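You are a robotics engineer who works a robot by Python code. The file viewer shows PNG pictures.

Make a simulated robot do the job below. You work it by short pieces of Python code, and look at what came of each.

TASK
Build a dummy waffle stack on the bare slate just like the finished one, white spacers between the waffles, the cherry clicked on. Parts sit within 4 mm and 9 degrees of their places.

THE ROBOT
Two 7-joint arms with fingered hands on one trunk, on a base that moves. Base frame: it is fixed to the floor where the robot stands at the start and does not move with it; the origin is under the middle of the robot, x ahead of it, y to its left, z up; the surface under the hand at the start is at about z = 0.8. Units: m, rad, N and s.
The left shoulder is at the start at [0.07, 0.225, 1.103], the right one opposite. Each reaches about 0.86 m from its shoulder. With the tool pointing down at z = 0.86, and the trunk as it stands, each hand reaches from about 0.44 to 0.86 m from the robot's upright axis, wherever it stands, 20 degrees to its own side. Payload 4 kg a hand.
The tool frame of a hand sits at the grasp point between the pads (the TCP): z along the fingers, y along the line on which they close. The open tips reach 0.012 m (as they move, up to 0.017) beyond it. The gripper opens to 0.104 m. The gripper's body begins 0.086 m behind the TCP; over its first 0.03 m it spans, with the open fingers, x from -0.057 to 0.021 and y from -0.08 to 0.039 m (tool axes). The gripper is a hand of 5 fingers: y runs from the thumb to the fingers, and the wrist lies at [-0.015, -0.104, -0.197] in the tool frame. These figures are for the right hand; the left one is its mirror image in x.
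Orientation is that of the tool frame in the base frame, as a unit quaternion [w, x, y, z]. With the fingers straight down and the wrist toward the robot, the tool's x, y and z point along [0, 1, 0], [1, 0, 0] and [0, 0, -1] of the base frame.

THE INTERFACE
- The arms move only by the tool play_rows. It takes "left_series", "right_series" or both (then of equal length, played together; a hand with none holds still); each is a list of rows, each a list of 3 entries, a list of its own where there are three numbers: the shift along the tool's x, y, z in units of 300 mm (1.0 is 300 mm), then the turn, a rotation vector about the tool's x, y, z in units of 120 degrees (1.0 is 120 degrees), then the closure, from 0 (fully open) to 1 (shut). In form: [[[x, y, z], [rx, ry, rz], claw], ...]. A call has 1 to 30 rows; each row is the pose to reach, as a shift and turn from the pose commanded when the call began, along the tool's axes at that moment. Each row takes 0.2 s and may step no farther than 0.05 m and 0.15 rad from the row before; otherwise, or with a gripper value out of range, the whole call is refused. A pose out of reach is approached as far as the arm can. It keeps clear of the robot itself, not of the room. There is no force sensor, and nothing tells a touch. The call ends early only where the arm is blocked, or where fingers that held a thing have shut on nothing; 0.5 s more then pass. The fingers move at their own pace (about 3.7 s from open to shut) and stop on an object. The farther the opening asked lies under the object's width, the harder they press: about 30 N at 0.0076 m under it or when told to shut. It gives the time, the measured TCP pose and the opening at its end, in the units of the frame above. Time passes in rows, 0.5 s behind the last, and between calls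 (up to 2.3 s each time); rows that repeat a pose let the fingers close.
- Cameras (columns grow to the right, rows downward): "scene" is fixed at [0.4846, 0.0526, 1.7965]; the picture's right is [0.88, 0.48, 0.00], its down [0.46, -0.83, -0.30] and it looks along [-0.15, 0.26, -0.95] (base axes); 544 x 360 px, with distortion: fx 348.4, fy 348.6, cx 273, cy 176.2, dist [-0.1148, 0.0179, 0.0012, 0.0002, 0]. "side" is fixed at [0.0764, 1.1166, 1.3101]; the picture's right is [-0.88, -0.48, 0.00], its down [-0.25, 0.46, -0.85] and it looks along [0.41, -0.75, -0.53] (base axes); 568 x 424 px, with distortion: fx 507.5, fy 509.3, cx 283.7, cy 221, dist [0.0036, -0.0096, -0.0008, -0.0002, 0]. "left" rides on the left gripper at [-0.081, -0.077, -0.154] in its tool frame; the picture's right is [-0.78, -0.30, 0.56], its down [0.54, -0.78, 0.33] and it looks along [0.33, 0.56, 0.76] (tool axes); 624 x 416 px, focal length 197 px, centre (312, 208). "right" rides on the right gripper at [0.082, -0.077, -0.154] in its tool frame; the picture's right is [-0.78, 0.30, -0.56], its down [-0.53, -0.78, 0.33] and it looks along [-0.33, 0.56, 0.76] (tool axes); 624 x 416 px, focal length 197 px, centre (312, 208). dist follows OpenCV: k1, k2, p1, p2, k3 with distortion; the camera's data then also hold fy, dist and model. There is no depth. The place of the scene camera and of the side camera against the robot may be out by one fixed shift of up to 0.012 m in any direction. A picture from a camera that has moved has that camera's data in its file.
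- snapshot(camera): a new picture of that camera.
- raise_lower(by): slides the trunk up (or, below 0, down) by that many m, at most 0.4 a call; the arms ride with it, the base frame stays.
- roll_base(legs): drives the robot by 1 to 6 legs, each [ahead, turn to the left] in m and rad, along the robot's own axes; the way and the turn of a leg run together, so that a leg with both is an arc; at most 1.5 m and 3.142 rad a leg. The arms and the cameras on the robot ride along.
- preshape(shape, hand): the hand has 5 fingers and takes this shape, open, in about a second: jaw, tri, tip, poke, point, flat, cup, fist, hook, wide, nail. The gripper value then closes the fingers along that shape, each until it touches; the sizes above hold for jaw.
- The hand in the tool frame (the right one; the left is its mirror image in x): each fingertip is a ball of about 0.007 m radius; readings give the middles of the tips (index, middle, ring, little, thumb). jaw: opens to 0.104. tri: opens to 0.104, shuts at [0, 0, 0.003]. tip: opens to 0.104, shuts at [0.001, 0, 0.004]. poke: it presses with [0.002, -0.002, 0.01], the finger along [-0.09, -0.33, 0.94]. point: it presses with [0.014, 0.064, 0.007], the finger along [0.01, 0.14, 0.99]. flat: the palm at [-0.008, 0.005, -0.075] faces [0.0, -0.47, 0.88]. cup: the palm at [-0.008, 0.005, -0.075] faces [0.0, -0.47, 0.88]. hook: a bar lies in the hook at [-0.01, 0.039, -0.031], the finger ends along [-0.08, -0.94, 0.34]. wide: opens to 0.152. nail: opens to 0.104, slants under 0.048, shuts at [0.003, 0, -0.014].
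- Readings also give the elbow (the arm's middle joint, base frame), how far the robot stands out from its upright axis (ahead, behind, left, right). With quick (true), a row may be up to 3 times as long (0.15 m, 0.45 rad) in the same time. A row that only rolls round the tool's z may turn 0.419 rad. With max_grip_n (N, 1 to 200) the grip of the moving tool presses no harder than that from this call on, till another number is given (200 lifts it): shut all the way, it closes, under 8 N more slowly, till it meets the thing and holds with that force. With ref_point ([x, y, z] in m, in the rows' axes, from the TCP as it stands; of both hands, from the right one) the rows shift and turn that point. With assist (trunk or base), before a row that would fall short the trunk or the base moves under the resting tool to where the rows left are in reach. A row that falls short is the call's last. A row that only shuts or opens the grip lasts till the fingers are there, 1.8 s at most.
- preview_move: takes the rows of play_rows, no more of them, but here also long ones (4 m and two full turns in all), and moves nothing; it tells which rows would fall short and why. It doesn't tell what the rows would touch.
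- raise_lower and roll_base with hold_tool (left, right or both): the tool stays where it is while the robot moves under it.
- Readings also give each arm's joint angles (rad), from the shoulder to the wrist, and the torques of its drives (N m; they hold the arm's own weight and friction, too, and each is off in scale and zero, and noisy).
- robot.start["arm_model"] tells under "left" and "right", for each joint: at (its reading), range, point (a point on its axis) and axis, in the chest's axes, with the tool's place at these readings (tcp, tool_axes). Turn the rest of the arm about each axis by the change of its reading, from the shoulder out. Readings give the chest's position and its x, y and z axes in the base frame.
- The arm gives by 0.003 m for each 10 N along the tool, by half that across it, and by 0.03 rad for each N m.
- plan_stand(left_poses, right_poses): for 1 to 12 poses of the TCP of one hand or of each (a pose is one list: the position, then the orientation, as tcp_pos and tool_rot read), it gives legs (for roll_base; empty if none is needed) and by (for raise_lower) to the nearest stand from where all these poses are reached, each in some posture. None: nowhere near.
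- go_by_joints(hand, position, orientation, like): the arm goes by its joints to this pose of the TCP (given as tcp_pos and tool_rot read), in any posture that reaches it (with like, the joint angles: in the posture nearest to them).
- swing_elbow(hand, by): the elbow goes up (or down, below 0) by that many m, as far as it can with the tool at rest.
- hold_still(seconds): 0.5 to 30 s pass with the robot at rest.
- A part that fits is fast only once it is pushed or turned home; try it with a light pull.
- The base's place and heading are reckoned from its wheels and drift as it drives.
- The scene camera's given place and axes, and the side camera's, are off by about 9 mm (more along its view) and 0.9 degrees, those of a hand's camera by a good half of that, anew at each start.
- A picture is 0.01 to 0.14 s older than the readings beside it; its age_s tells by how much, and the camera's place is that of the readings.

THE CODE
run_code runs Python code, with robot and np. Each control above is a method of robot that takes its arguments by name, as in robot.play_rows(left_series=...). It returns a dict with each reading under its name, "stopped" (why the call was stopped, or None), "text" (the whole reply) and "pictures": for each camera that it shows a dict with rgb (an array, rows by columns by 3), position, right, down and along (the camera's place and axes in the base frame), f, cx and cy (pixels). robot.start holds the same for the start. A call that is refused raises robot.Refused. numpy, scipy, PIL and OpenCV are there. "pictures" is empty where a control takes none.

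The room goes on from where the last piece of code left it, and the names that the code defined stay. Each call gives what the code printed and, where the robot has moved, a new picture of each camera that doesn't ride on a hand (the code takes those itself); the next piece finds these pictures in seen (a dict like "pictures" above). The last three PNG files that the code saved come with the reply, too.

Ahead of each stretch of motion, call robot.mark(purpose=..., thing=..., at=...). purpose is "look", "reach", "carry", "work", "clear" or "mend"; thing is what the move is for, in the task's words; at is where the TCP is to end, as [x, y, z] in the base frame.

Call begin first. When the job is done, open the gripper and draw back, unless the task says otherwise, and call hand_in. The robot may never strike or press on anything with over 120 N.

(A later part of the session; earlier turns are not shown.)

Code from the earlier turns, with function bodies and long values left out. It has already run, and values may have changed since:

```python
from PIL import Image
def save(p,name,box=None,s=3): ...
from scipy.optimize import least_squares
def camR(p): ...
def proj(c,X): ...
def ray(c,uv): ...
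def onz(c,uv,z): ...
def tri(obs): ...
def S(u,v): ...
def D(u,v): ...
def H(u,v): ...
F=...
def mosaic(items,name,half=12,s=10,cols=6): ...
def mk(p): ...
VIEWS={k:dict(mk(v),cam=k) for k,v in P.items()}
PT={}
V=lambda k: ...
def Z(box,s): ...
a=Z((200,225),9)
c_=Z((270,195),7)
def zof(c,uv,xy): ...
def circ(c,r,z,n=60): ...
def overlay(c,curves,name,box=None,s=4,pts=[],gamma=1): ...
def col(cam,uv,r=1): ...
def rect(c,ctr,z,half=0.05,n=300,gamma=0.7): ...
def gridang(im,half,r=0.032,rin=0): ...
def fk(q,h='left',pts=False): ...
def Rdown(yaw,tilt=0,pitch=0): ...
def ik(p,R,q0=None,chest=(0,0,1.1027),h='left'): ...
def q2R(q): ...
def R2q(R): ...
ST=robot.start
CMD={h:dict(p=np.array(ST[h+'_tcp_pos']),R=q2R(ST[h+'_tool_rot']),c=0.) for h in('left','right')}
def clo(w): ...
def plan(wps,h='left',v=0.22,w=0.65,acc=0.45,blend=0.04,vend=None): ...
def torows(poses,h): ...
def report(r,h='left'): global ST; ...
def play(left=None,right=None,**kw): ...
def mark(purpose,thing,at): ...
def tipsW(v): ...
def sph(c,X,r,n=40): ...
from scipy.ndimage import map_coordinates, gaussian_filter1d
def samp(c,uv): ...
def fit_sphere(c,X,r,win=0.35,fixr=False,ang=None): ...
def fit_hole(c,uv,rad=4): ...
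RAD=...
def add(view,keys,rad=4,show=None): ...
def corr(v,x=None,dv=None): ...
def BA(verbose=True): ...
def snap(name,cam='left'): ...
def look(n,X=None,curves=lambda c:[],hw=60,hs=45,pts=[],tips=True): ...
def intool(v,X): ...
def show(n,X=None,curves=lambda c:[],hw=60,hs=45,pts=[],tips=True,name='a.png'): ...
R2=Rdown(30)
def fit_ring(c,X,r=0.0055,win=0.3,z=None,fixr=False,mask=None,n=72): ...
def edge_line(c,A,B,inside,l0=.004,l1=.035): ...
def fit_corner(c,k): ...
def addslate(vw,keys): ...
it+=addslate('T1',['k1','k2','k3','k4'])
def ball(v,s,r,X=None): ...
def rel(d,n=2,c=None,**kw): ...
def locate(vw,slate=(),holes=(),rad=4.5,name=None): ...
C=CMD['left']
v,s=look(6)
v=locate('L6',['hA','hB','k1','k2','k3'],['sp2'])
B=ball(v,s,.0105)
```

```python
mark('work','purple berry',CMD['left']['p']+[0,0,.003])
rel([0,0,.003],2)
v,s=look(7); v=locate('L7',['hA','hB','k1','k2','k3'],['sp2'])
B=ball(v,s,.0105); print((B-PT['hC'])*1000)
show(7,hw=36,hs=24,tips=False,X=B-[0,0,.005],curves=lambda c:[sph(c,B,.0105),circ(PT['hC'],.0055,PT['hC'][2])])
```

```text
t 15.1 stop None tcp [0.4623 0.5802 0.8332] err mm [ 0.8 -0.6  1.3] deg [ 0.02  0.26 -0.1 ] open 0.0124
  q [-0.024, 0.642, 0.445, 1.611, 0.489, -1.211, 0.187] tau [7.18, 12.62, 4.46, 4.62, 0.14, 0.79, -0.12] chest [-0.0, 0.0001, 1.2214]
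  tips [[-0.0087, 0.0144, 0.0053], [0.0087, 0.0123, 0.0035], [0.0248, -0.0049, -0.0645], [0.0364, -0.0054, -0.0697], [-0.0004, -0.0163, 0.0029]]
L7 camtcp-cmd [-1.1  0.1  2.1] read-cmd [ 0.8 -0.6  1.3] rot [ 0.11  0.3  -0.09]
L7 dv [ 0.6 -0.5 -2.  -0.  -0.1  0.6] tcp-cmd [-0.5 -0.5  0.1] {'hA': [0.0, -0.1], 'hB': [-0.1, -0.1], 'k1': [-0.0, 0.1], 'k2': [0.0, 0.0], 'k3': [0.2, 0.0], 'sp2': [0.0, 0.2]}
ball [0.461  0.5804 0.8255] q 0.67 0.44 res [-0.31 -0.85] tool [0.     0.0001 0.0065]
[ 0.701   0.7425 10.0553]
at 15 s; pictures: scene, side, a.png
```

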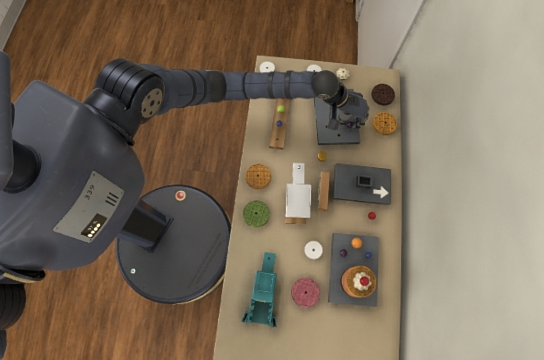

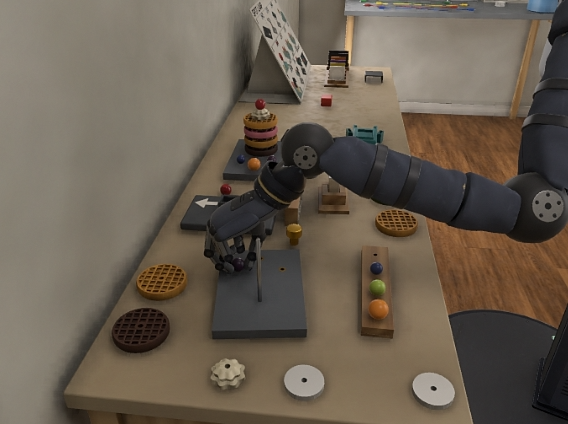

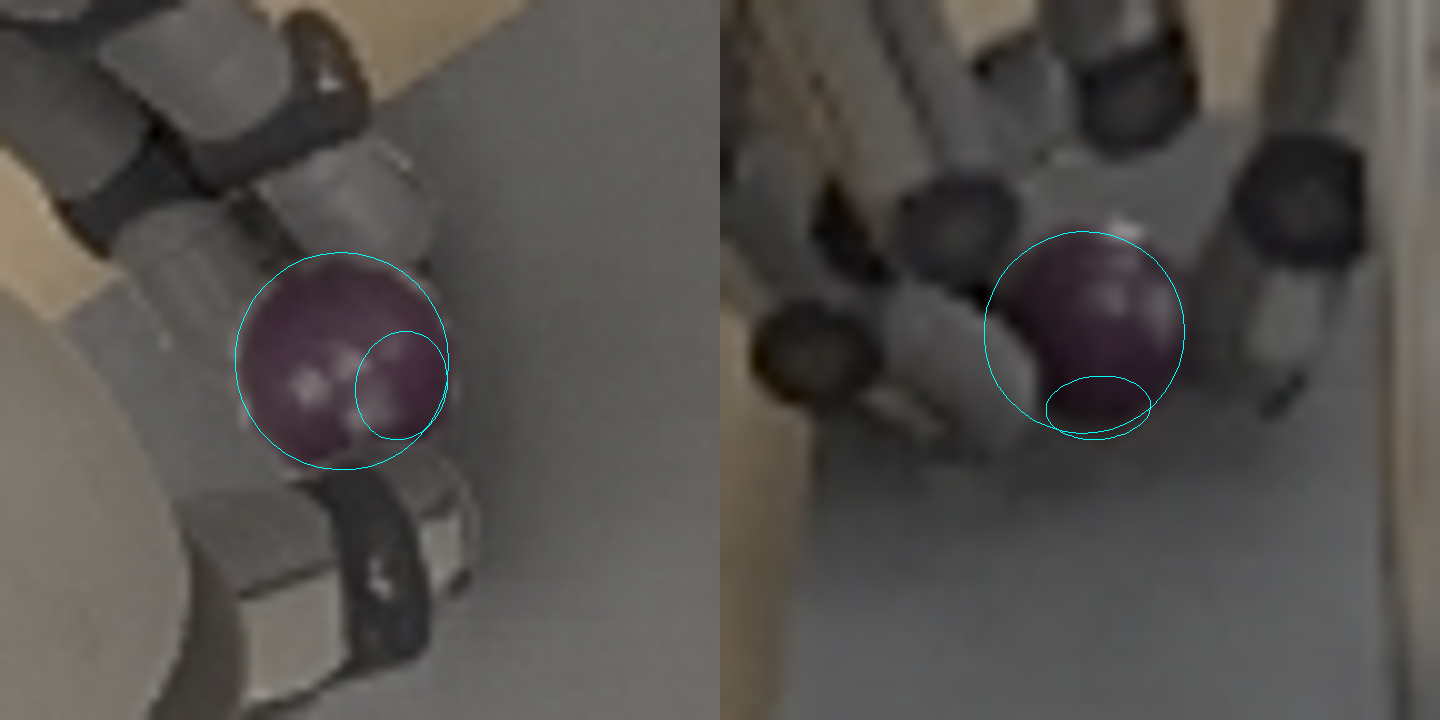

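```python
def shift(va,vb,uv,rad):
    yy,xx=np.mgrid[-rad:rad+.1:.5,-rad:rad+.1:.5]; m=np.hypot(xx,yy)<=rad; G=np.c_[xx[m],yy[m]]+uv; A=samp(VIEWS[va],G)
    f=least_squares(lambda d:(samp(VIEWS[vb],G+d[:2])*(1+d[2])-A).ravel(),[0.01,0.01,0],diff_step=None,loss='soft_l1',f_scale=4); return f.x[:2]
B6=np.array([0.4604,0.5801,0.8249])
print('side ball',shift('S6','S7',proj(V('S6'),B6)[0]+[1,-2],5))
print('side finger joint',shift('S6','S7',proj(V('S6'),B6)[0]+[14,-8],5))
print('hand ball',shift('L6','L7',proj(V('L6'),B6)[0],8),shift('L5','L6',proj(V('L6'),B6)[0],8))
print('hand hB',shift('L6','L7',proj(V('L6'),PT['hB'])[0],8))
print('slate',shift('S4','S7',proj(V('S6'),PT['hA'])[0],5),shift('S4','S7',proj(V('S6'),PT['k4'])[0],5))
ims=[overlay(V(k),[],None,(222,245,258,281),13,gamma=.6) for k in ['S5','S6','S7']]; im2=[overlay(V(k),[],None,(298,228,334,264),13,gamma=.6) for k in ['L5','L6','L7']]
Image.fromarray(np.vstack([np.hstack([np.array(i) for i in x]) for x in (ims,im2)])).save('a.png')
```

```text
side ball [ 0.1027 -0.4449]
side finger joint [-0.0792 -0.6604]
hand ball [ 0.1084 -0.0055] [-0.0303  0.3651]
hand hB [ 0.1955 -0.0131]
slate [-0.0255  0.006 ] [ 0.0146 -0.0666]
at 15 s; pictures: a.png
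```

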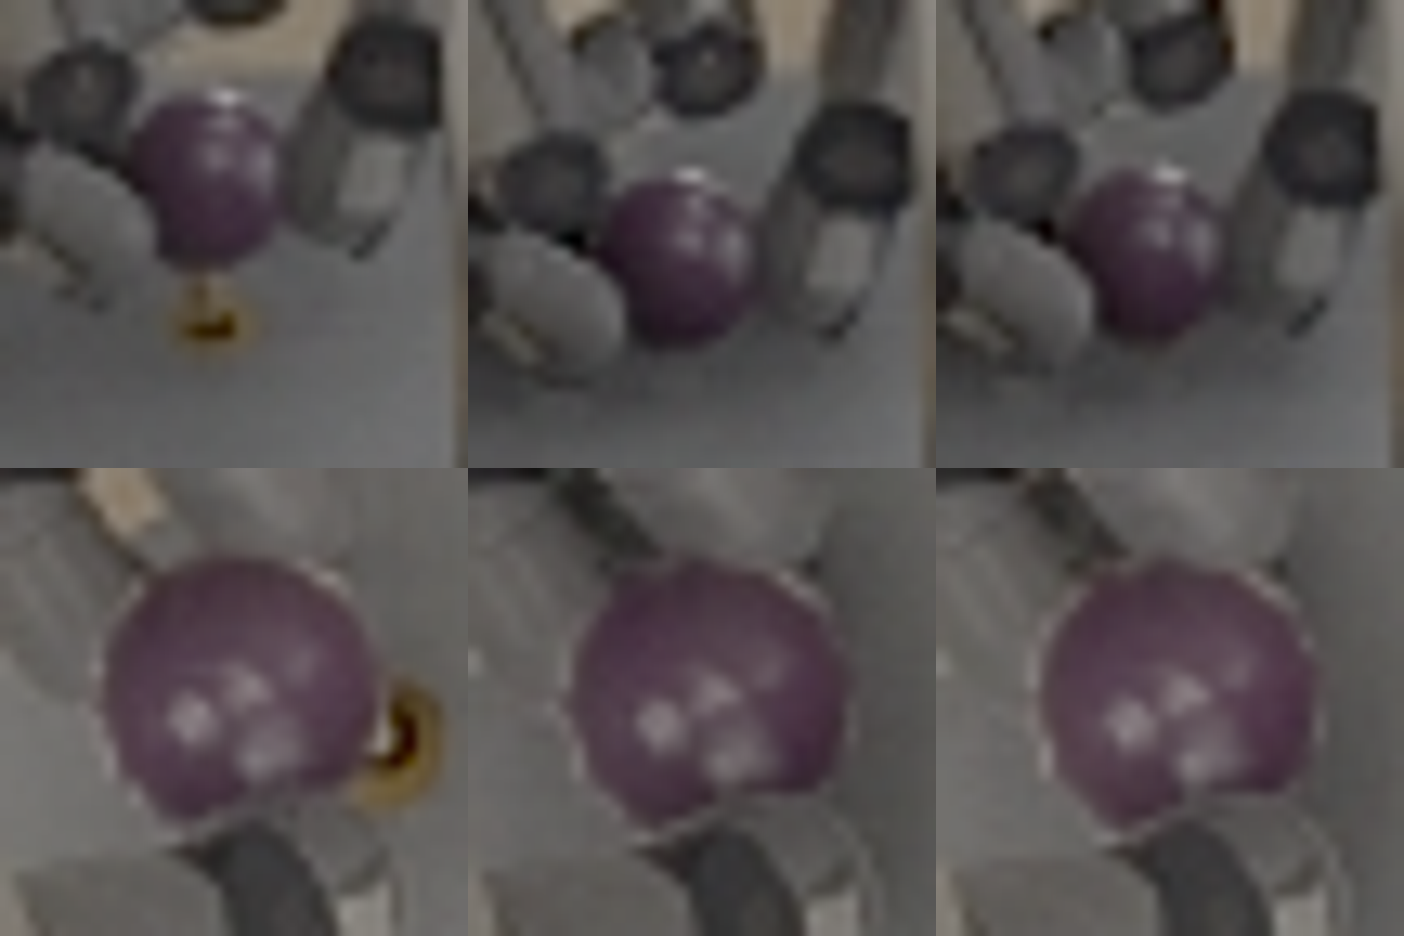

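```python
p=CMD['left']['p'].copy()
mark('work','purple berry',p-[0,0,.004])
play([(p,R2,clo(0.026)),(p+[0,0,.0016],R2,clo(0.026)),(p+[0,0,.0016],R2,1.)]+[(p+[0,0,z],R2,1.) for z in (-.001,-.003,-.0045)],max_grip_n=15)
v,s=look(8); v=locate('L8',['hA','hB','k1','k2','k3'],['sp2'])
B=ball(v,s,.0105,B6); print((B-PT['hC'])*1000,shift('S6','S8',proj(V('S6'),B6)[0]+[1,-2],5))
show(8,hw=36,hs=24,tips=False,X=B6,curves=lambda c:[sph(c,B6,.0105)])
```

```text
t 18.4 stop None tcp [0.4621 0.5813 0.8336] err mm [0.6 0.5 6.2] deg [ 0.36 -0.07 -0.  ] open 0.0115
  q [-0.023, 0.641, 0.443, 1.607, 0.485, -1.203, 0.187] tau [5.0, 9.21, 2.37, 2.26, 0.37, 0.11, -0.16] chest [-0.0007, -0.0005, 1.2222]
  tips [[-0.0095, 0.0119, 0.0035], [0.009, 0.0116, 0.0026], [0.0249, -0.0062, -0.0652], [0.0365, -0.0054, -0.0701], [0.0007, -0.0143, 0.0031]]
L8 camtcp-cmd [-0.4  1.1  5.5] read-cmd [0.6 0.5 6.2] rot [ 0.36 -0.05  0.02]
L8 dv [ 0.3 -1.3 -0.1 -0.  -0.   0.1] tcp-cmd [-0.1 -0.2  5.4] {'hA': [-0.0, -0.2], 'hB': [-0.0, -0.1], 'k1': [-0.2, 0.2], 'k2': [0.1, 0.2], 'k3': [0.1, -0.1], 'sp2': [-0.1, 0.1]}
ball [0.46   0.5798 0.825 ] q 0.68 0.38 res [-0.01 -0.03] tool [-0.0001 -0.0015  0.0078]
[-0.2653  0.1215  9.5729] [-0.0915  0.0836]
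at 18 s; pictures: scene, side, a.png
```

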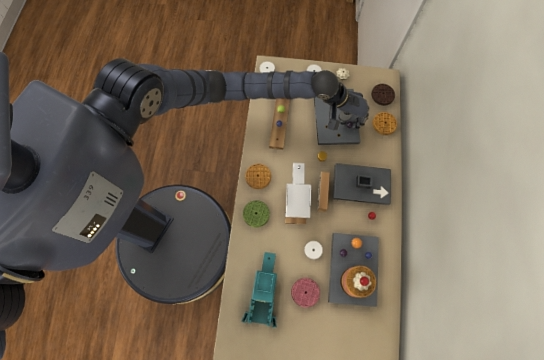

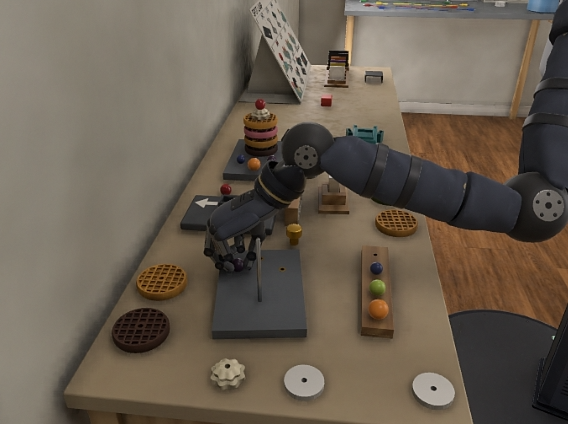

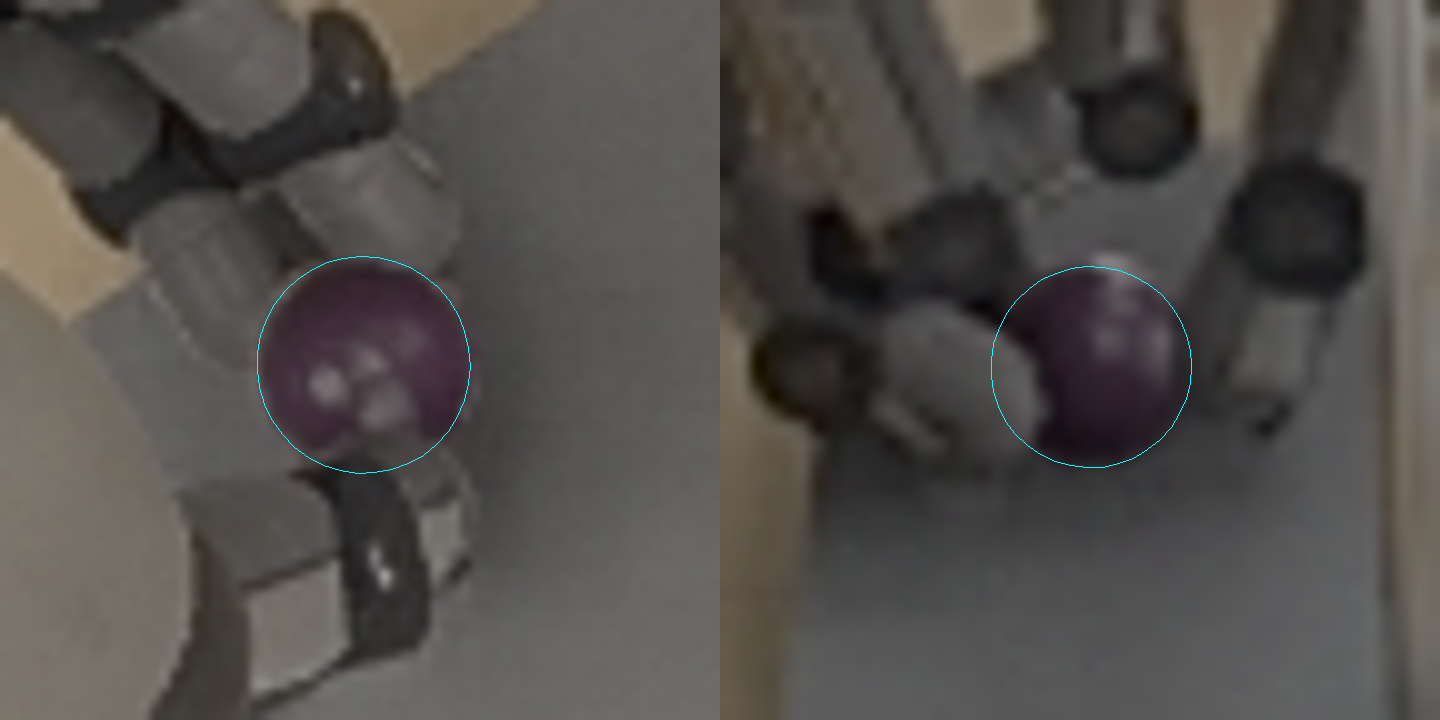

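```python
mark('work','purple berry',CMD['left']['p']+[0,0,.008])
rel([0,0,.008],2)
v,s=look(9); v=locate('L9',['hA','hB','k1','k2','k3'],['sp2'])
print(shift('S8','S9',proj(s,B6)[0]+[1,-2],5),shift('S8','S9',proj(s,B6)[0]+[14,-9],5),shift('S8','S9',proj(s,PT['hA'])[0],5))
show(9,hw=36,hs=24,tips=False,X=B6,curves=lambda c:[sph(c,B6,.0105)])
```

```text
t 19.3 stop None tcp [0.4607 0.5784 0.8364] err mm [-0.8 -2.4  1. ] deg [ 0.27  0.24 -0.26] open 0.0121
  q [-0.026, 0.644, 0.449, 1.621, 0.49, -1.22, 0.19] tau [7.78, 12.11, 4.29, 4.31, 0.09, 0.68, -0.2] chest [-0.0002, -0.0002, 1.2226]
  tips [[-0.0087, 0.0136, 0.0039], [0.009, 0.0116, 0.0026], [0.0245, -0.0047, -0.0652], [0.0371, -0.0049, -0.0695], [0.0007, -0.0143, 0.0031]]
L9 camtcp-cmd [-0.8 -0.7  0.9] read-cmd [-0.8 -2.4  1. ] rot [ 0.12  0.25 -0.1 ]
L9 dv [-0.3 -0.5 -0.1 -0.1 -0.2  0.6] tcp-cmd [-1.  -1.2  0.9] {'hA': [0.0, -0.2], 'hB': [-0.0, -0.2], 'k1': [-0.4, 0.1], 'k2': [0.1, 0.1], 'k3': [0.2, -0.0], 'sp2': [0.0, 0.1]}
[ 0.5825 -1.4479] [ 0.1811 -1.8446] [-0.0211  0.0086]
at 19 s; pictures: scene, side, a.png
```

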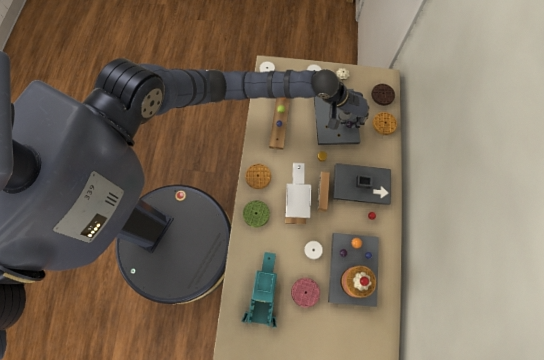

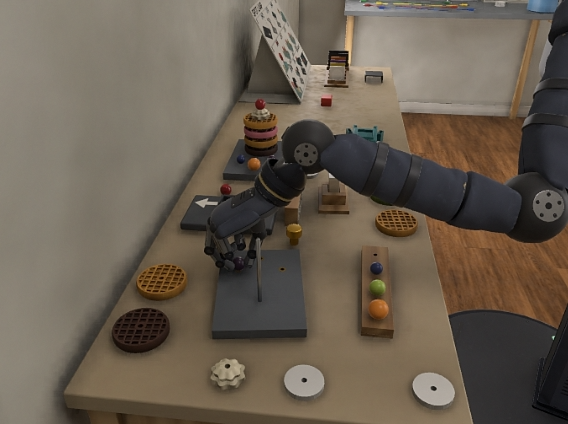

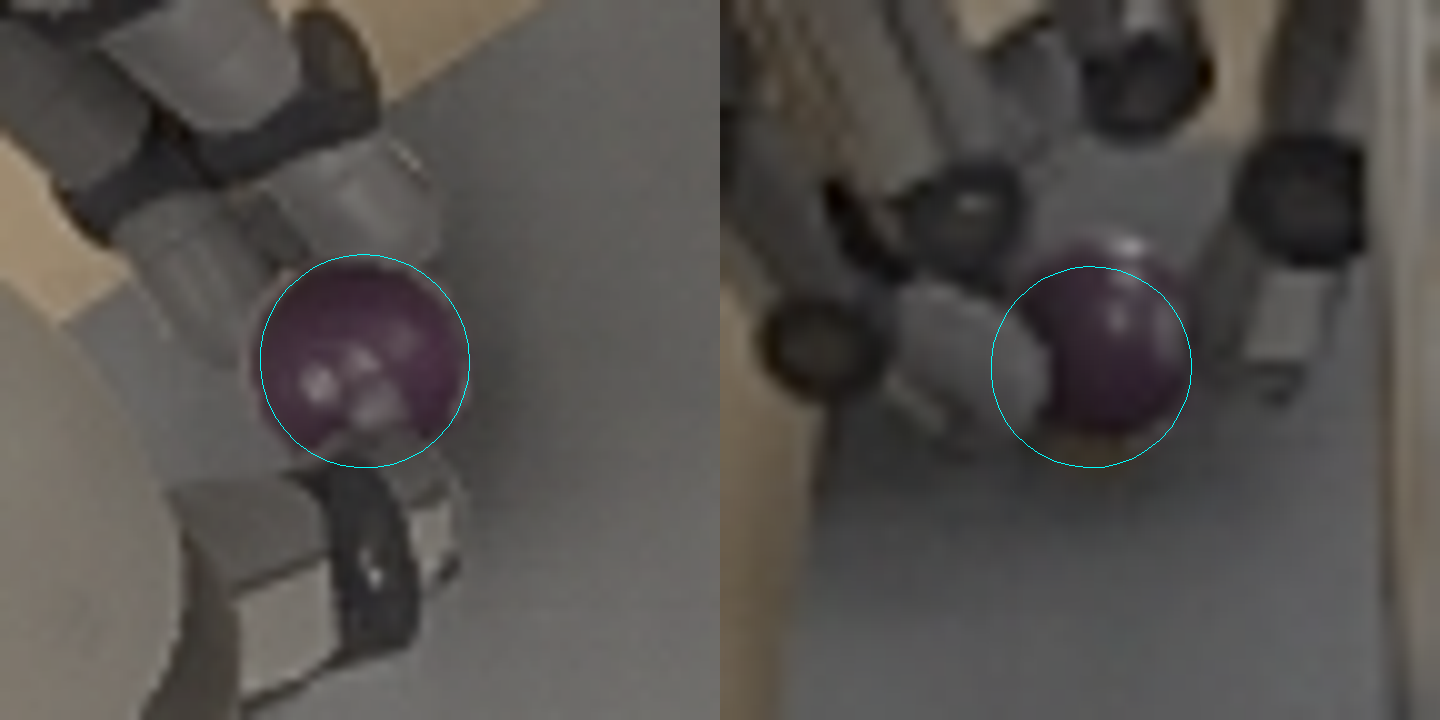

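```python
for k in ['orange','blue','lime']: print(k,shift('S1','S9',F[k]['side'],9))
p=CMD['left']['p']+[0.0003,0.0003,-.0035]
mark('carry','purple berry',p)
play([(p,R2,1.),(p,R2,clo(.034))],max_grip_n=8)
R=Rdown(28); g=PT['orange']-R@np.array([-.0003,-.0002,.0062])-np.array([-.0012,.0002,.0007])
mark('reach','orange',g)
play(plan([(p+[0,0,.06],None,None),(np.array([.37,.535,.90]),None,clo(.04)),(g+[0,0,.065],R,clo(.046)),(g,None,None)],blend=[.03,.05,.03]))
v,s=look(10,curves=lambda c:[sph(c,PT['orange'],.014)],hw=45,hs=36)
overlay(v,[],'b.png',s=2,pts=list(PT.values()))
```

```text
orange [ 0.2467 -0.0941]
blue [ 0.6111 -0.0416]
lime [ 0.4659 -0.0002]
t 21.1 stop None tcp [0.4623 0.5806 0.8336] err mm [ 0.5 -0.5  1.7] deg [ 0.17  0.3  -0.26] open 0.0335
  q [-0.023, 0.642, 0.443, 1.609, 0.489, -1.21, 0.187] tau [7.45, 12.03, 4.29, 4.44, 0.11, 0.8, -0.17] chest [-0.0003, -0.0002, 1.2227]
  tips [[-0.009, 0.0241, 0.0045], [0.0095, 0.0241, 0.0047], [0.0253, -0.0056, -0.0563], [0.037, -0.0082, -0.063], [-0.0007, -0.025, 0.003]]
t 23.7 stop None tcp [0.2323 0.5727 0.8333] err mm [ 0.3 -0.   1.1] deg [ 0.26 -0.02 -0.1 ] open 0.044
  q [-0.609, 0.307, 1.014, 2.035, 0.803, -1.203, -0.178] tau [-1.16, 6.72, 4.63, 3.79, 0.29, 0.85, -0.15] chest [-0.0004, -0.0002, 1.2227]
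  tips [[-0.0087, 0.0297, 0.0036], [0.0084, 0.0295, 0.0041], [0.0252, -0.006, -0.0552], [0.0364, -0.0081, -0.0615], [0.0008, -0.0315, 0.0026]]
L10 camtcp-cmd [ 1.4 -1.5  1.8] read-cmd [ 0.3 -0.   1.1] rot [ 0.2   0.03 -0.04]
at 24 s; pictures: scene, side, a.png, b.png
```

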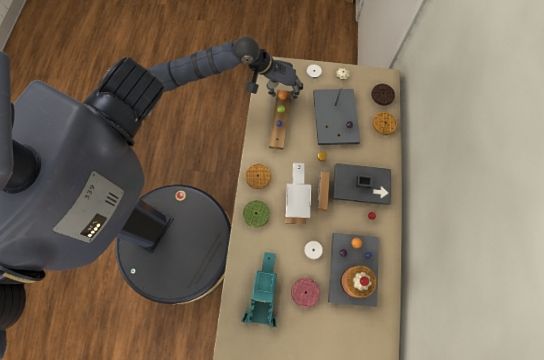

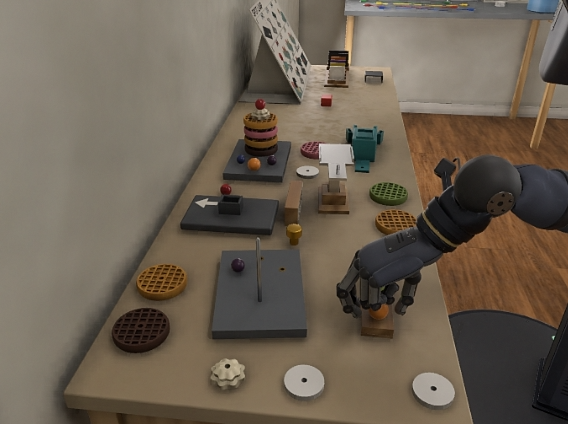

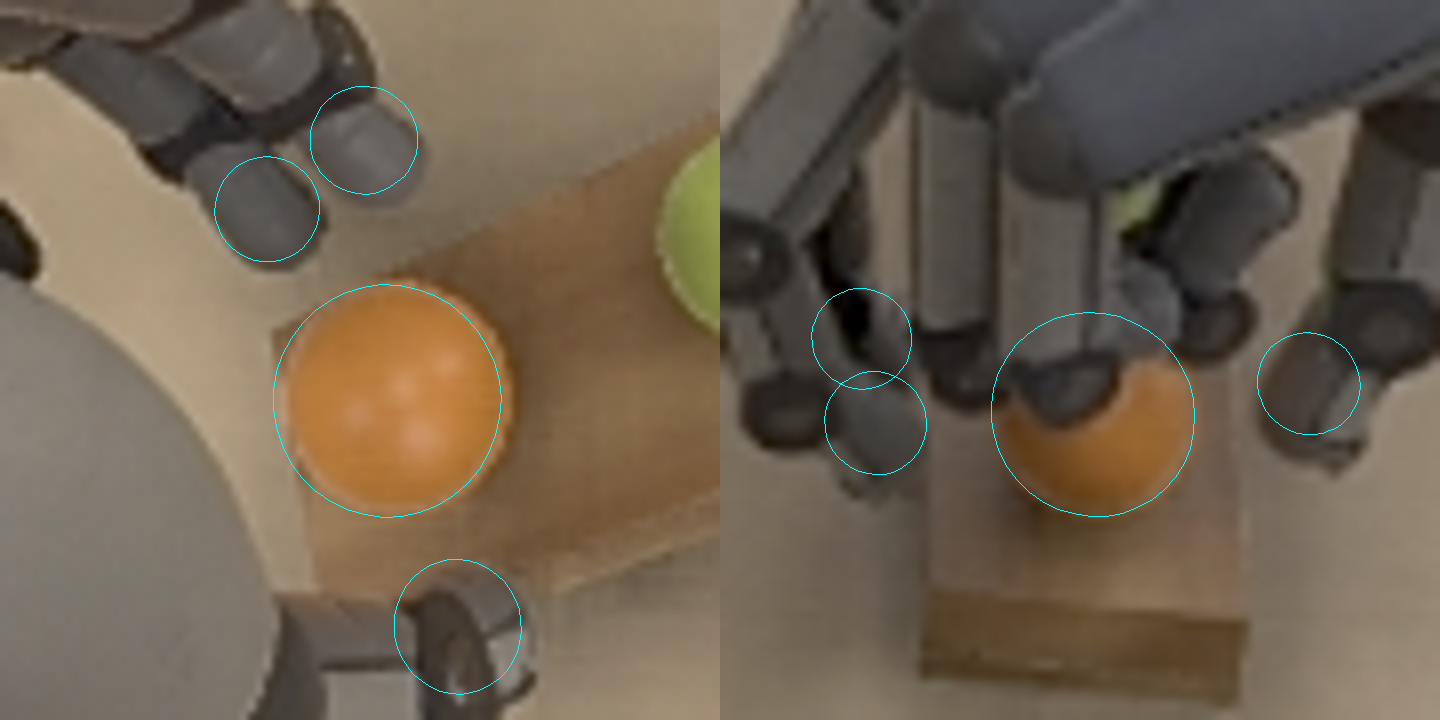

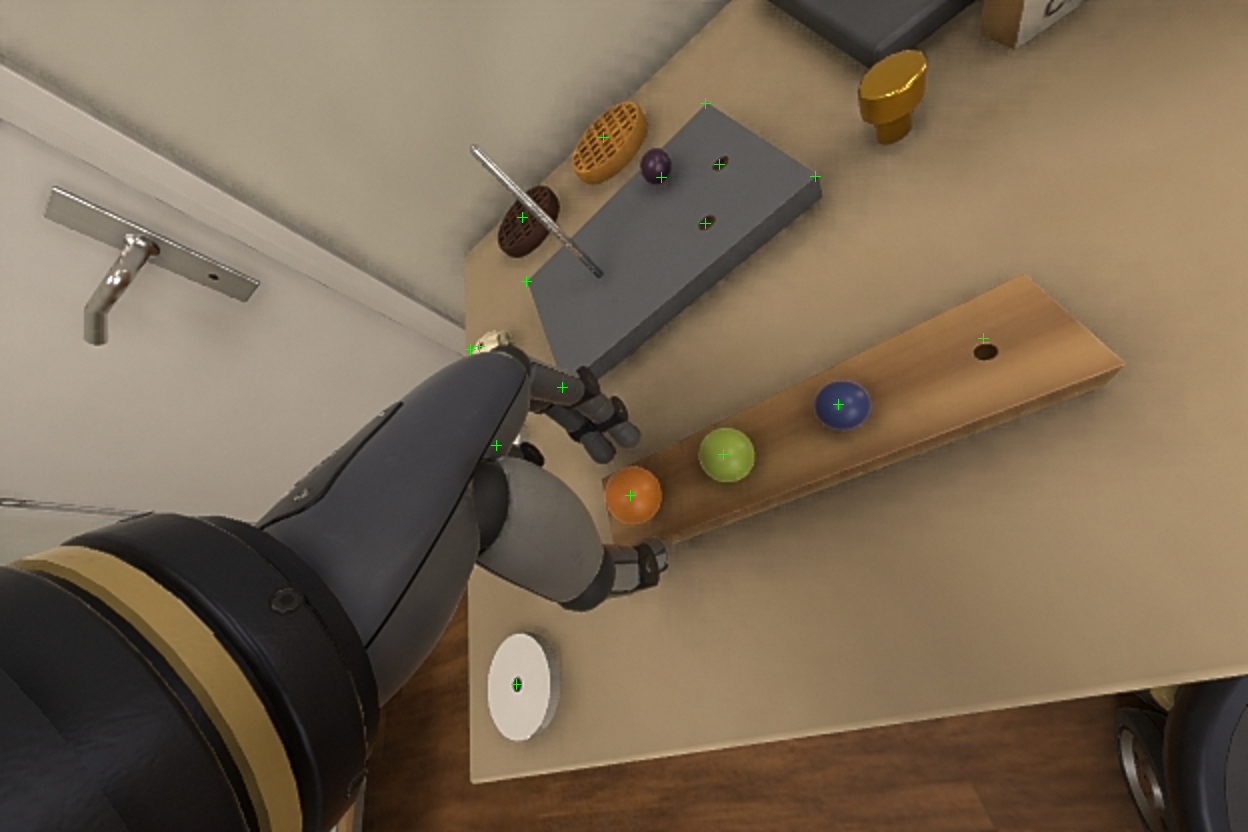

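```python
v=locate('L10',['hA','hB','k1','k2','k4'],['sp1'],name='b.png')
for k,uv in VIEWS['L10']['obs'].items(): F[k]['L10']=tuple(uv)
for vw in ['L5']:
    for k,uv in VIEWS[vw]['obs'].items(): F[k][vw]=tuple(uv)
F['rodtop']=dict(side=a(523,104),L10=H(472.5,146),L2=H(312,315),L1=H(420,360))
F['rodbase']=dict(side=a(538,686),L10=H(599,273),L4=H(574,618),left=c_(432,537))
mosaic([(k+c,VIEWS[c]['rgb'],uv) for k in ['rodtop','rodbase'] for c,uv in F[k].items()],'c.png',half=9,s=14,cols=4)
BA(True)
v=V('L10')
for k in ['orange','blue']:
    uv,rr,q=fit_sphere(v,PT[k],RAD[k]); X=onz(v,uv,PT[k][2]); print(k,X,rr,q,intool(v,X))
    PT[k+'2']=X
print(v['tcp']-v['cmd'])
```

```text
L10 dv [-0.1  0.9 -0.   0.1 -0.1  0.3] tcp-cmd [ 1.2 -0.6  1.8] {'hA': [-0.0, -0.1], 'hB': [0.0, 0.0], 'k1': [-0.0, 0.0], 'k2': [-0.1, 0.1], 'k4': [0.0, -0.3], 'sp1': [0.1, 0.1]}
sp1 [0.1283 0.6521 0.8054] [1.7 1.6 2.4] {}
sp2 [0.2721 0.7174 0.8054] [1.7 1.6 2.4] {}
sp3 [0.5329 0.1891 0.8054] [1.8 1.8 2.4] {}
green [0.341  0.2023 0.8113] [1.8 1.7 2.4] {}
gold1 [0.2902 0.3041 0.8113] [1.7 1.6 2.4] {}
gold2 [0.557  0.651  0.8113] [1.8 1.7 2.4] {}
choc [0.5114 0.7471 0.8113] [1.8 1.7 2.4] {}
pink [0.5659 0.0757 0.8114] [2.  2.  2.4] {}
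hA [0.3998 0.5443 0.8155] [1.6 1.5 2.4] {}
hB [0.4452 0.5364 0.8154] [1.6 1.5 2.4] {}
hC [0.4601 0.5801 0.8154] [1.7 1.6 2.4] {}
orange [0.2305 0.5728 0.8266] [1.6 1.6 2.4] {}
lime [0.2493 0.5264 0.8247] [1.6 1.6 2.4] {}
blue [0.2678 0.4798 0.8229] [1.6 1.5 2.4] {}
purple [0.2863 0.4336 0.8239] [1.6 1.5 2.4] {}
cherry [0.6386 0.3562 0.8081] [1.8 1.8 2.5] {}
morange [0.6293 0.2593 0.8279] [1.8 1.8 2.4] {}
mblue [0.6729 0.245  0.8239] [1.9 1.9 2.5] {}
mpurple [0.6086 0.218  0.8249] [1.9 1.8 2.5] {}
mcherry [0.67   0.1625 0.9258] [1.9 1.9 2.4] {}
k1 [0.5134 0.5481 0.8152] [1.7 1.6 2.4] {}
k2 [0.4023 0.482  0.815 ] [1.6 1.5 2.4] {'T1': [-0.5, 0.2]}
k3 [0.3053 0.6446 0.8154] [1.7 1.6 2.4] {'T1': [1.0, -0.1]}
k4 [0.4168 0.7111 0.8152] [1.7 1.6 2.4] {'T1': [-0.5, -0.1]}
cream [0.3615 0.7536 0.8174] [1.8 1.7 2.5] {}
rodtop [0.3916 0.6253 0.925 ] [1.7 1.6 2.3] {'side': [0.2, 1.1], 'L2': [0.0, -0.6]}
rodbase [0.3916 0.6269 0.8155] [1.6 1.6 2.4] {'L10': [0.3, 1.0]}
left cam [-0.0008  0.0001 -0.001  -0.0036 -0.0017 -0.0001] [0.0019 0.0017 0.0019 0.0019 0.0018 0.0021] cost 45.8
L4 dv [ 0.2 -0.  -0.2  0.4  0.   0.1]
L5 dv [-0.1 -0.9  0.  -0.9 -0.9  0.8]
L10 dv [-0.2  0.7 -0.1 -0.1  0.   0.6]
orange [0.2308 0.5721 0.8266] 0.01398925447800511 0.863013698630137 [ 0.0012 -0.002   0.0074]
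blue [0.2675 0.4793 0.8229] 0.009647300127968758 0.9726027397260274 [-0.0979 -0.0132  0.0108]
[ 0.0012 -0.0007  0.0017]
at 24 s; pictures: b.png, c.png
```

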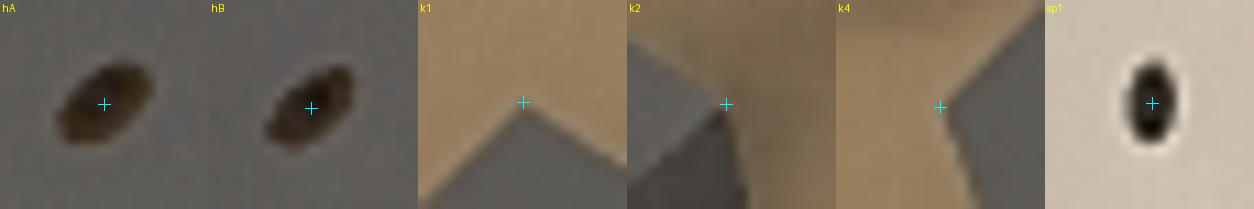

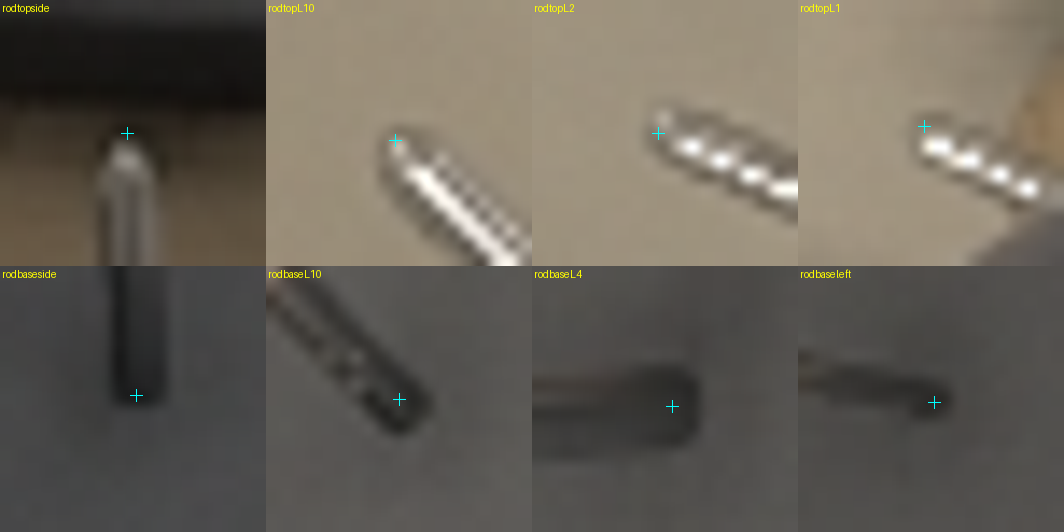

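```python
del F['rodtop']['side']; F['rodbase']['L10']=(F['rodbase']['L10'][0]+.4,F['rodbase']['L10'][1]+1)
def chain(first,wps,**kw):
    sv=CMD['left']; p,R,c=first[-1]; CMD['left']=dict(p=np.array(p),R=R,c=c)
    try: return first+plan(wps,**kw)
    finally: CMD['left']=sv
p=CMD['left']['p']+R@np.array([.0015,-.0015,.0012])
mark('reach','orange',p)
play([(p,R,clo(.041)),(p,R,1.)],max_grip_n=8)
assert 0.015<ST['left_opening']<0.03
E=np.array([-.0011,-.0005,.0009])
hov=PT['hB']+[0,0,0.0124+0.015]-R2@np.array([-.0004,-.0007,.006])-E
mark('carry','orange',hov-[0,0,.015])
play(chain([(p+[0,0,z],R,1.) for z in (0.004,0.012)],[(p+[0,0,.05],None,None),(hov+[0,0,.03],R2,None),(hov,None,None)],blend=[.02,.02]))
v,s=look(11); v=locate('L11',['hA','k1','k2','k3'],['sp2'],name='b.png')
B=ball(v,s,.014); print((B-PT['hB'])*1000)
show(11,hw=24,hs=18,tips=False,X=B-[0,0,.012],curves=lambda c:[sph(c,B,.014),circ(B,.002,B[2]-.022),circ(PT['hB'],.0055,PT['hB'][2])])
```

```text
t 25.7 stop None tcp [0.229  0.5731 0.8324] err mm [-1.  -0.2  1.4] deg [ 0.26 -0.02 -0.1 ] open 0.0195
  q [-0.614, 0.302, 1.019, 2.033, 0.808, -1.197, -0.185] tau [-1.83, 7.16, 4.57, 3.88, 0.39, 0.7, -0.15] chest [-0.0003, -0.0002, 1.2227]
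  tips [[-0.0092, 0.0171, 0.0044], [0.0095, 0.0163, 0.0039], [0.0249, -0.0067, -0.0595], [0.0358, -0.0067, -0.0655], [0.0003, -0.0193, 0.0031]]
t 28.4 stop None tcp [0.4447 0.5367 0.8476] err mm [-2.  -0.9 -0.3] deg [ 0.  0. -0.] open 0.0195
  q [-0.084, 0.569, 0.468, 1.81, 0.426, -1.314, 0.251] tau [6.71, 10.27, 4.28, 4.39, 0.02, 0.91, -0.2] chest [-0.0002, -0.0001, 1.2226]
  tips [[-0.0092, 0.0171, 0.0044], [0.0096, 0.0148, 0.0038], [0.0246, -0.0034, -0.0644], [0.0369, -0.0053, -0.0704], [0.0003, -0.0193, 0.0031]]
L11 camtcp-cmd [-2.4 -1.2  0.8] read-cmd [-2.  -0.9 -0.3] rot [-0.03 -0.08  0.14]
L11 dv [ 0.4  1.1 -1.1  0.1  0.2 -0.2] tcp-cmd [-2.  -0.2 -0.4] {'hA': [0.1, 0.1], 'k1': [0.1, 0.2], 'k2': [-0.0, -0.1], 'k3': [-0.0, -0.2], 'sp2': [-0.1, 0.0]}
ball [0.4437 0.5362 0.8414] q 0.83 0.44 res [0. 0.] tool [-0.0006 -0.0015  0.0062]
[-1.4493 -0.2013 25.955 ]
at 28 s; pictures: scene, side, b.png, a.png
```

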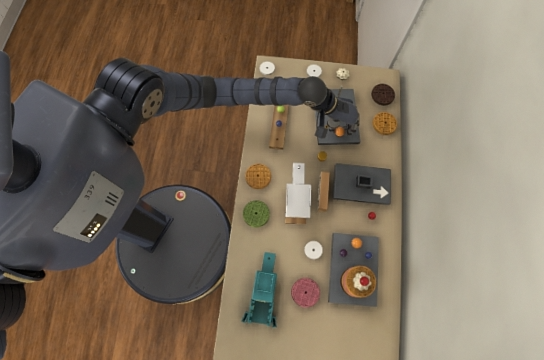

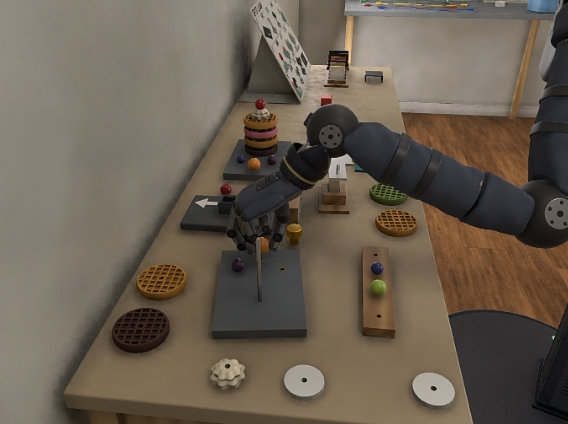

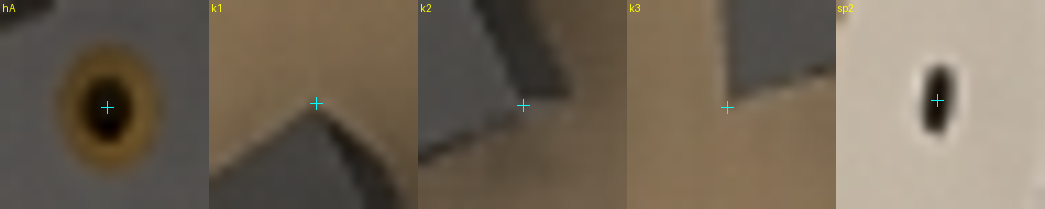

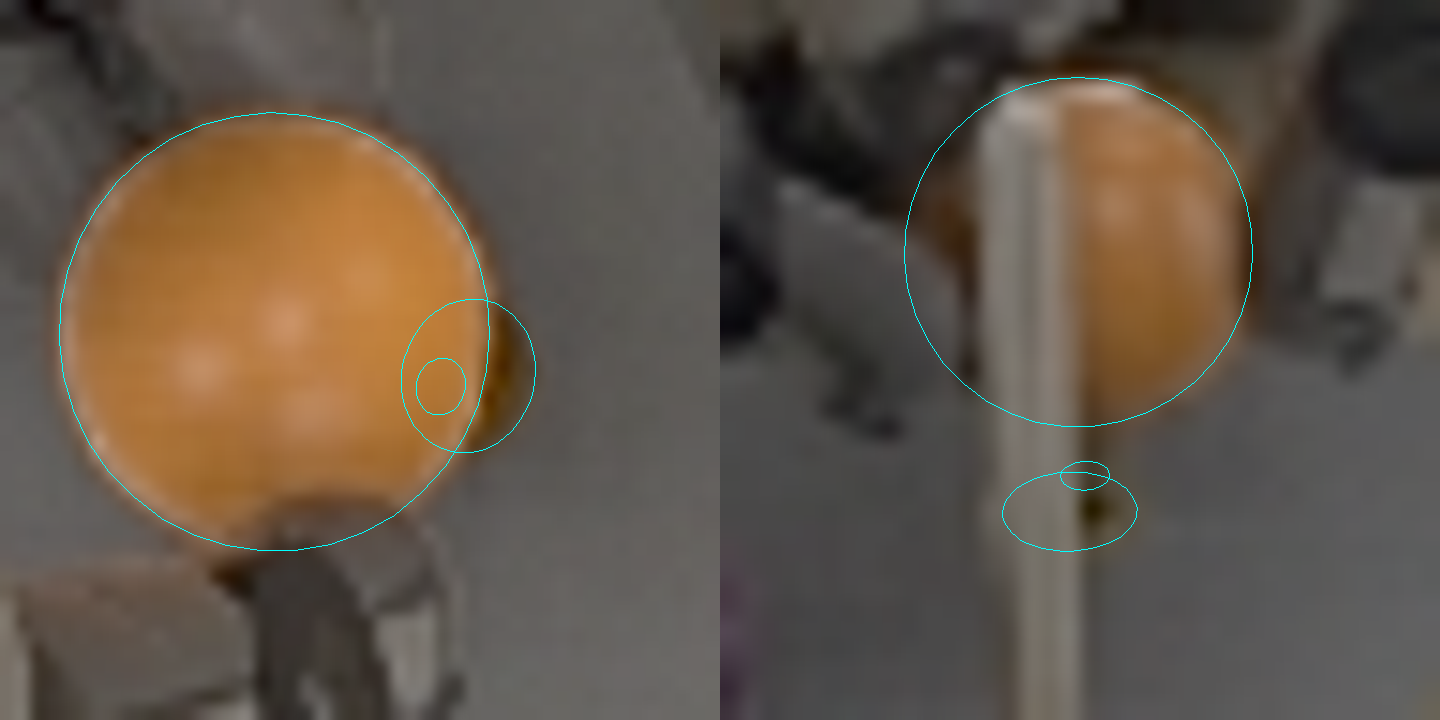

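```python
p=CMD['left']['p']+[.0015,.0002,0]
play([(p-[0,0,z],R2,1.) for z in (.0015,.0045,.0075)])
v,s=look(12); v=locate('L12',['hA','k1','k2','k3'],['sp2'])
B=ball(v,s,.014); print((B-PT['hB'])*1000, shift('L11','L12',proj(v,B)[0],11))
show(12,hw=24,hs=18,tips=False,X=B-[0,0,.012],curves=lambda c:[sph(c,B,.014),circ(PT['hB'],.0055,PT['hB'][2])])
```

```text
t 29.3 stop None tcp [0.4483 0.5379 0.8411] err mm [0.1 0.1 0.7] deg [ 0.  0. -0.] open 0.02
  q [-0.079, 0.564, 0.459, 1.789, 0.419, -1.295, 0.25] tau [6.32, 10.2, 3.8, 4.59, 0.03, 0.89, -0.15] chest [-0.0003, -0.0001, 1.2226]
  tips [[-0.0076, 0.0159, 0.0036], [0.0082, 0.0148, 0.0021], [0.0246, -0.0034, -0.0644], [0.0369, -0.0053, -0.0704], [0.0016, -0.0188, 0.0026]]
L12 camtcp-cmd [-1.5 -0.   1.5] read-cmd [0.1 0.1 0.7] rot [0.04 0.04 0.04]
L12 dv [ 0.6  0.2 -0.6 -0.1 -0.2  1.4] tcp-cmd [-0.9  0.2  0.9] {'hA': [0.0, -0.1], 'k1': [-0.4, 0.1], 'k2': [0.0, -0.3], 'k3': [0.1, 0.4], 'sp2': [0.1, 0.0]}
ball [0.4458 0.5364 0.8357] q 0.85 0.41 res [-0. -0.] tool [-0.0006 -0.0021  0.0056]
[ 0.5961 -0.0474 20.2744] [-0.1631  0.4285]
at 29 s; pictures: scene, side, a.png
```

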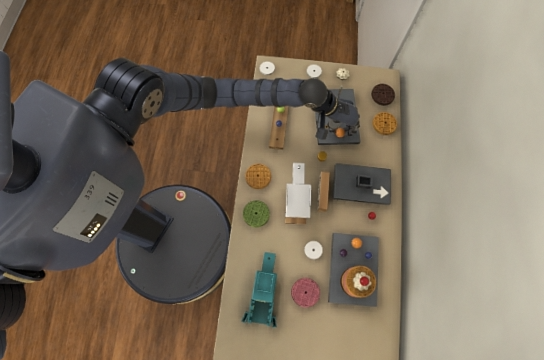

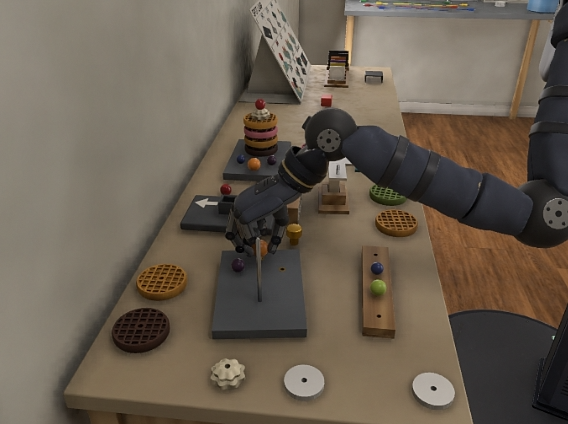

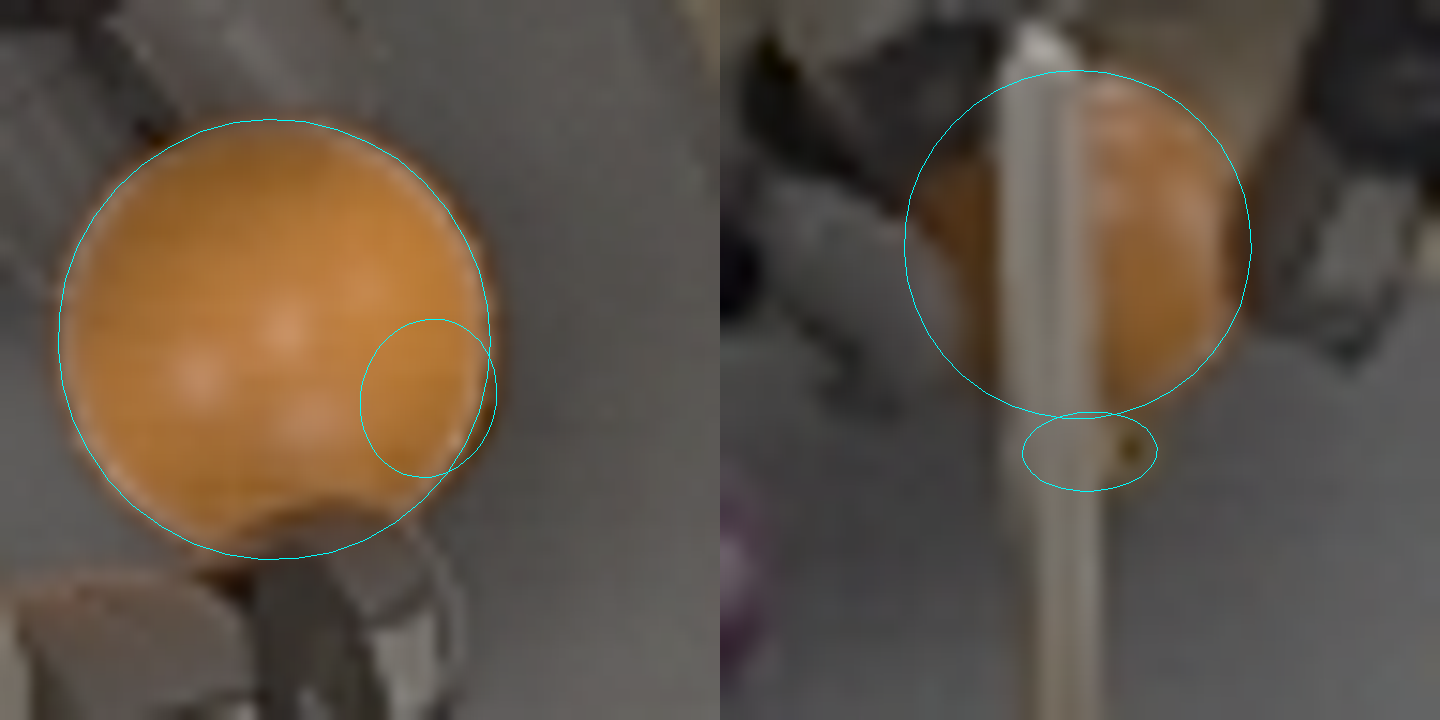

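```python
p=CMD['left']['p']+[-.0008,-.0002,0]
play([(p-[0,0,z],R2,1.) for z in (.001,.004)])
v,s=look(13); v=locate('L13',['hA','k1','k2','k3'],['sp2'])
B=ball(v,s,.014); print((B-PT['hB'])*1000, shift('L11','L13',proj(v,B)[0],11))
show(13,hw=24,hs=18,tips=False,X=B-[0,0,.012],curves=lambda c:[sph(c,B,.014),circ(PT['hB'],.0055,PT['hB'][2])])
```

```text
t 30.1 stop None tcp [0.4472 0.5366 0.8375] err mm [-0.2 -1.   1.1] deg [ 0.  0. -0.] open 0.02
  q [-0.084, 0.559, 0.457, 1.784, 0.415, -1.283, 0.248] tau [6.02, 9.9, 4.17, 4.52, -0.01, 0.92, -0.16] chest [-0.0002, -0.0001, 1.2226]
  tips [[-0.0076, 0.0159, 0.0036], [0.0082, 0.0148, 0.0021], [0.0246, -0.0034, -0.0644], [0.0369, -0.0053, -0.0704], [0.0016, -0.0188, 0.0026]]
L13 camtcp-cmd [-2.   0.4  1. ] read-cmd [-0.2 -1.   1.1] rot [0.06 0.01 0.17]
L13 dv [ 1.7 -0.2 -0.8 -0.1 -0.2  0.3] tcp-cmd [-0.3  0.2  0.2] {'hA': [0.1, 0.3], 'k1': [-0.1, -0.1], 'k2': [-0.0, -0.2], 'k3': [0.1, -0.0], 'sp2': [0.0, 0.0]}
ball [0.4455 0.5361 0.8311] q 0.85 0.33 res [0.02 0.07] tool [-0.0007 -0.0023  0.0055]
[ 0.276  -0.3401 15.685 ] [-0.2118  0.4194]
at 30 s; pictures: scene, side, a.png
```

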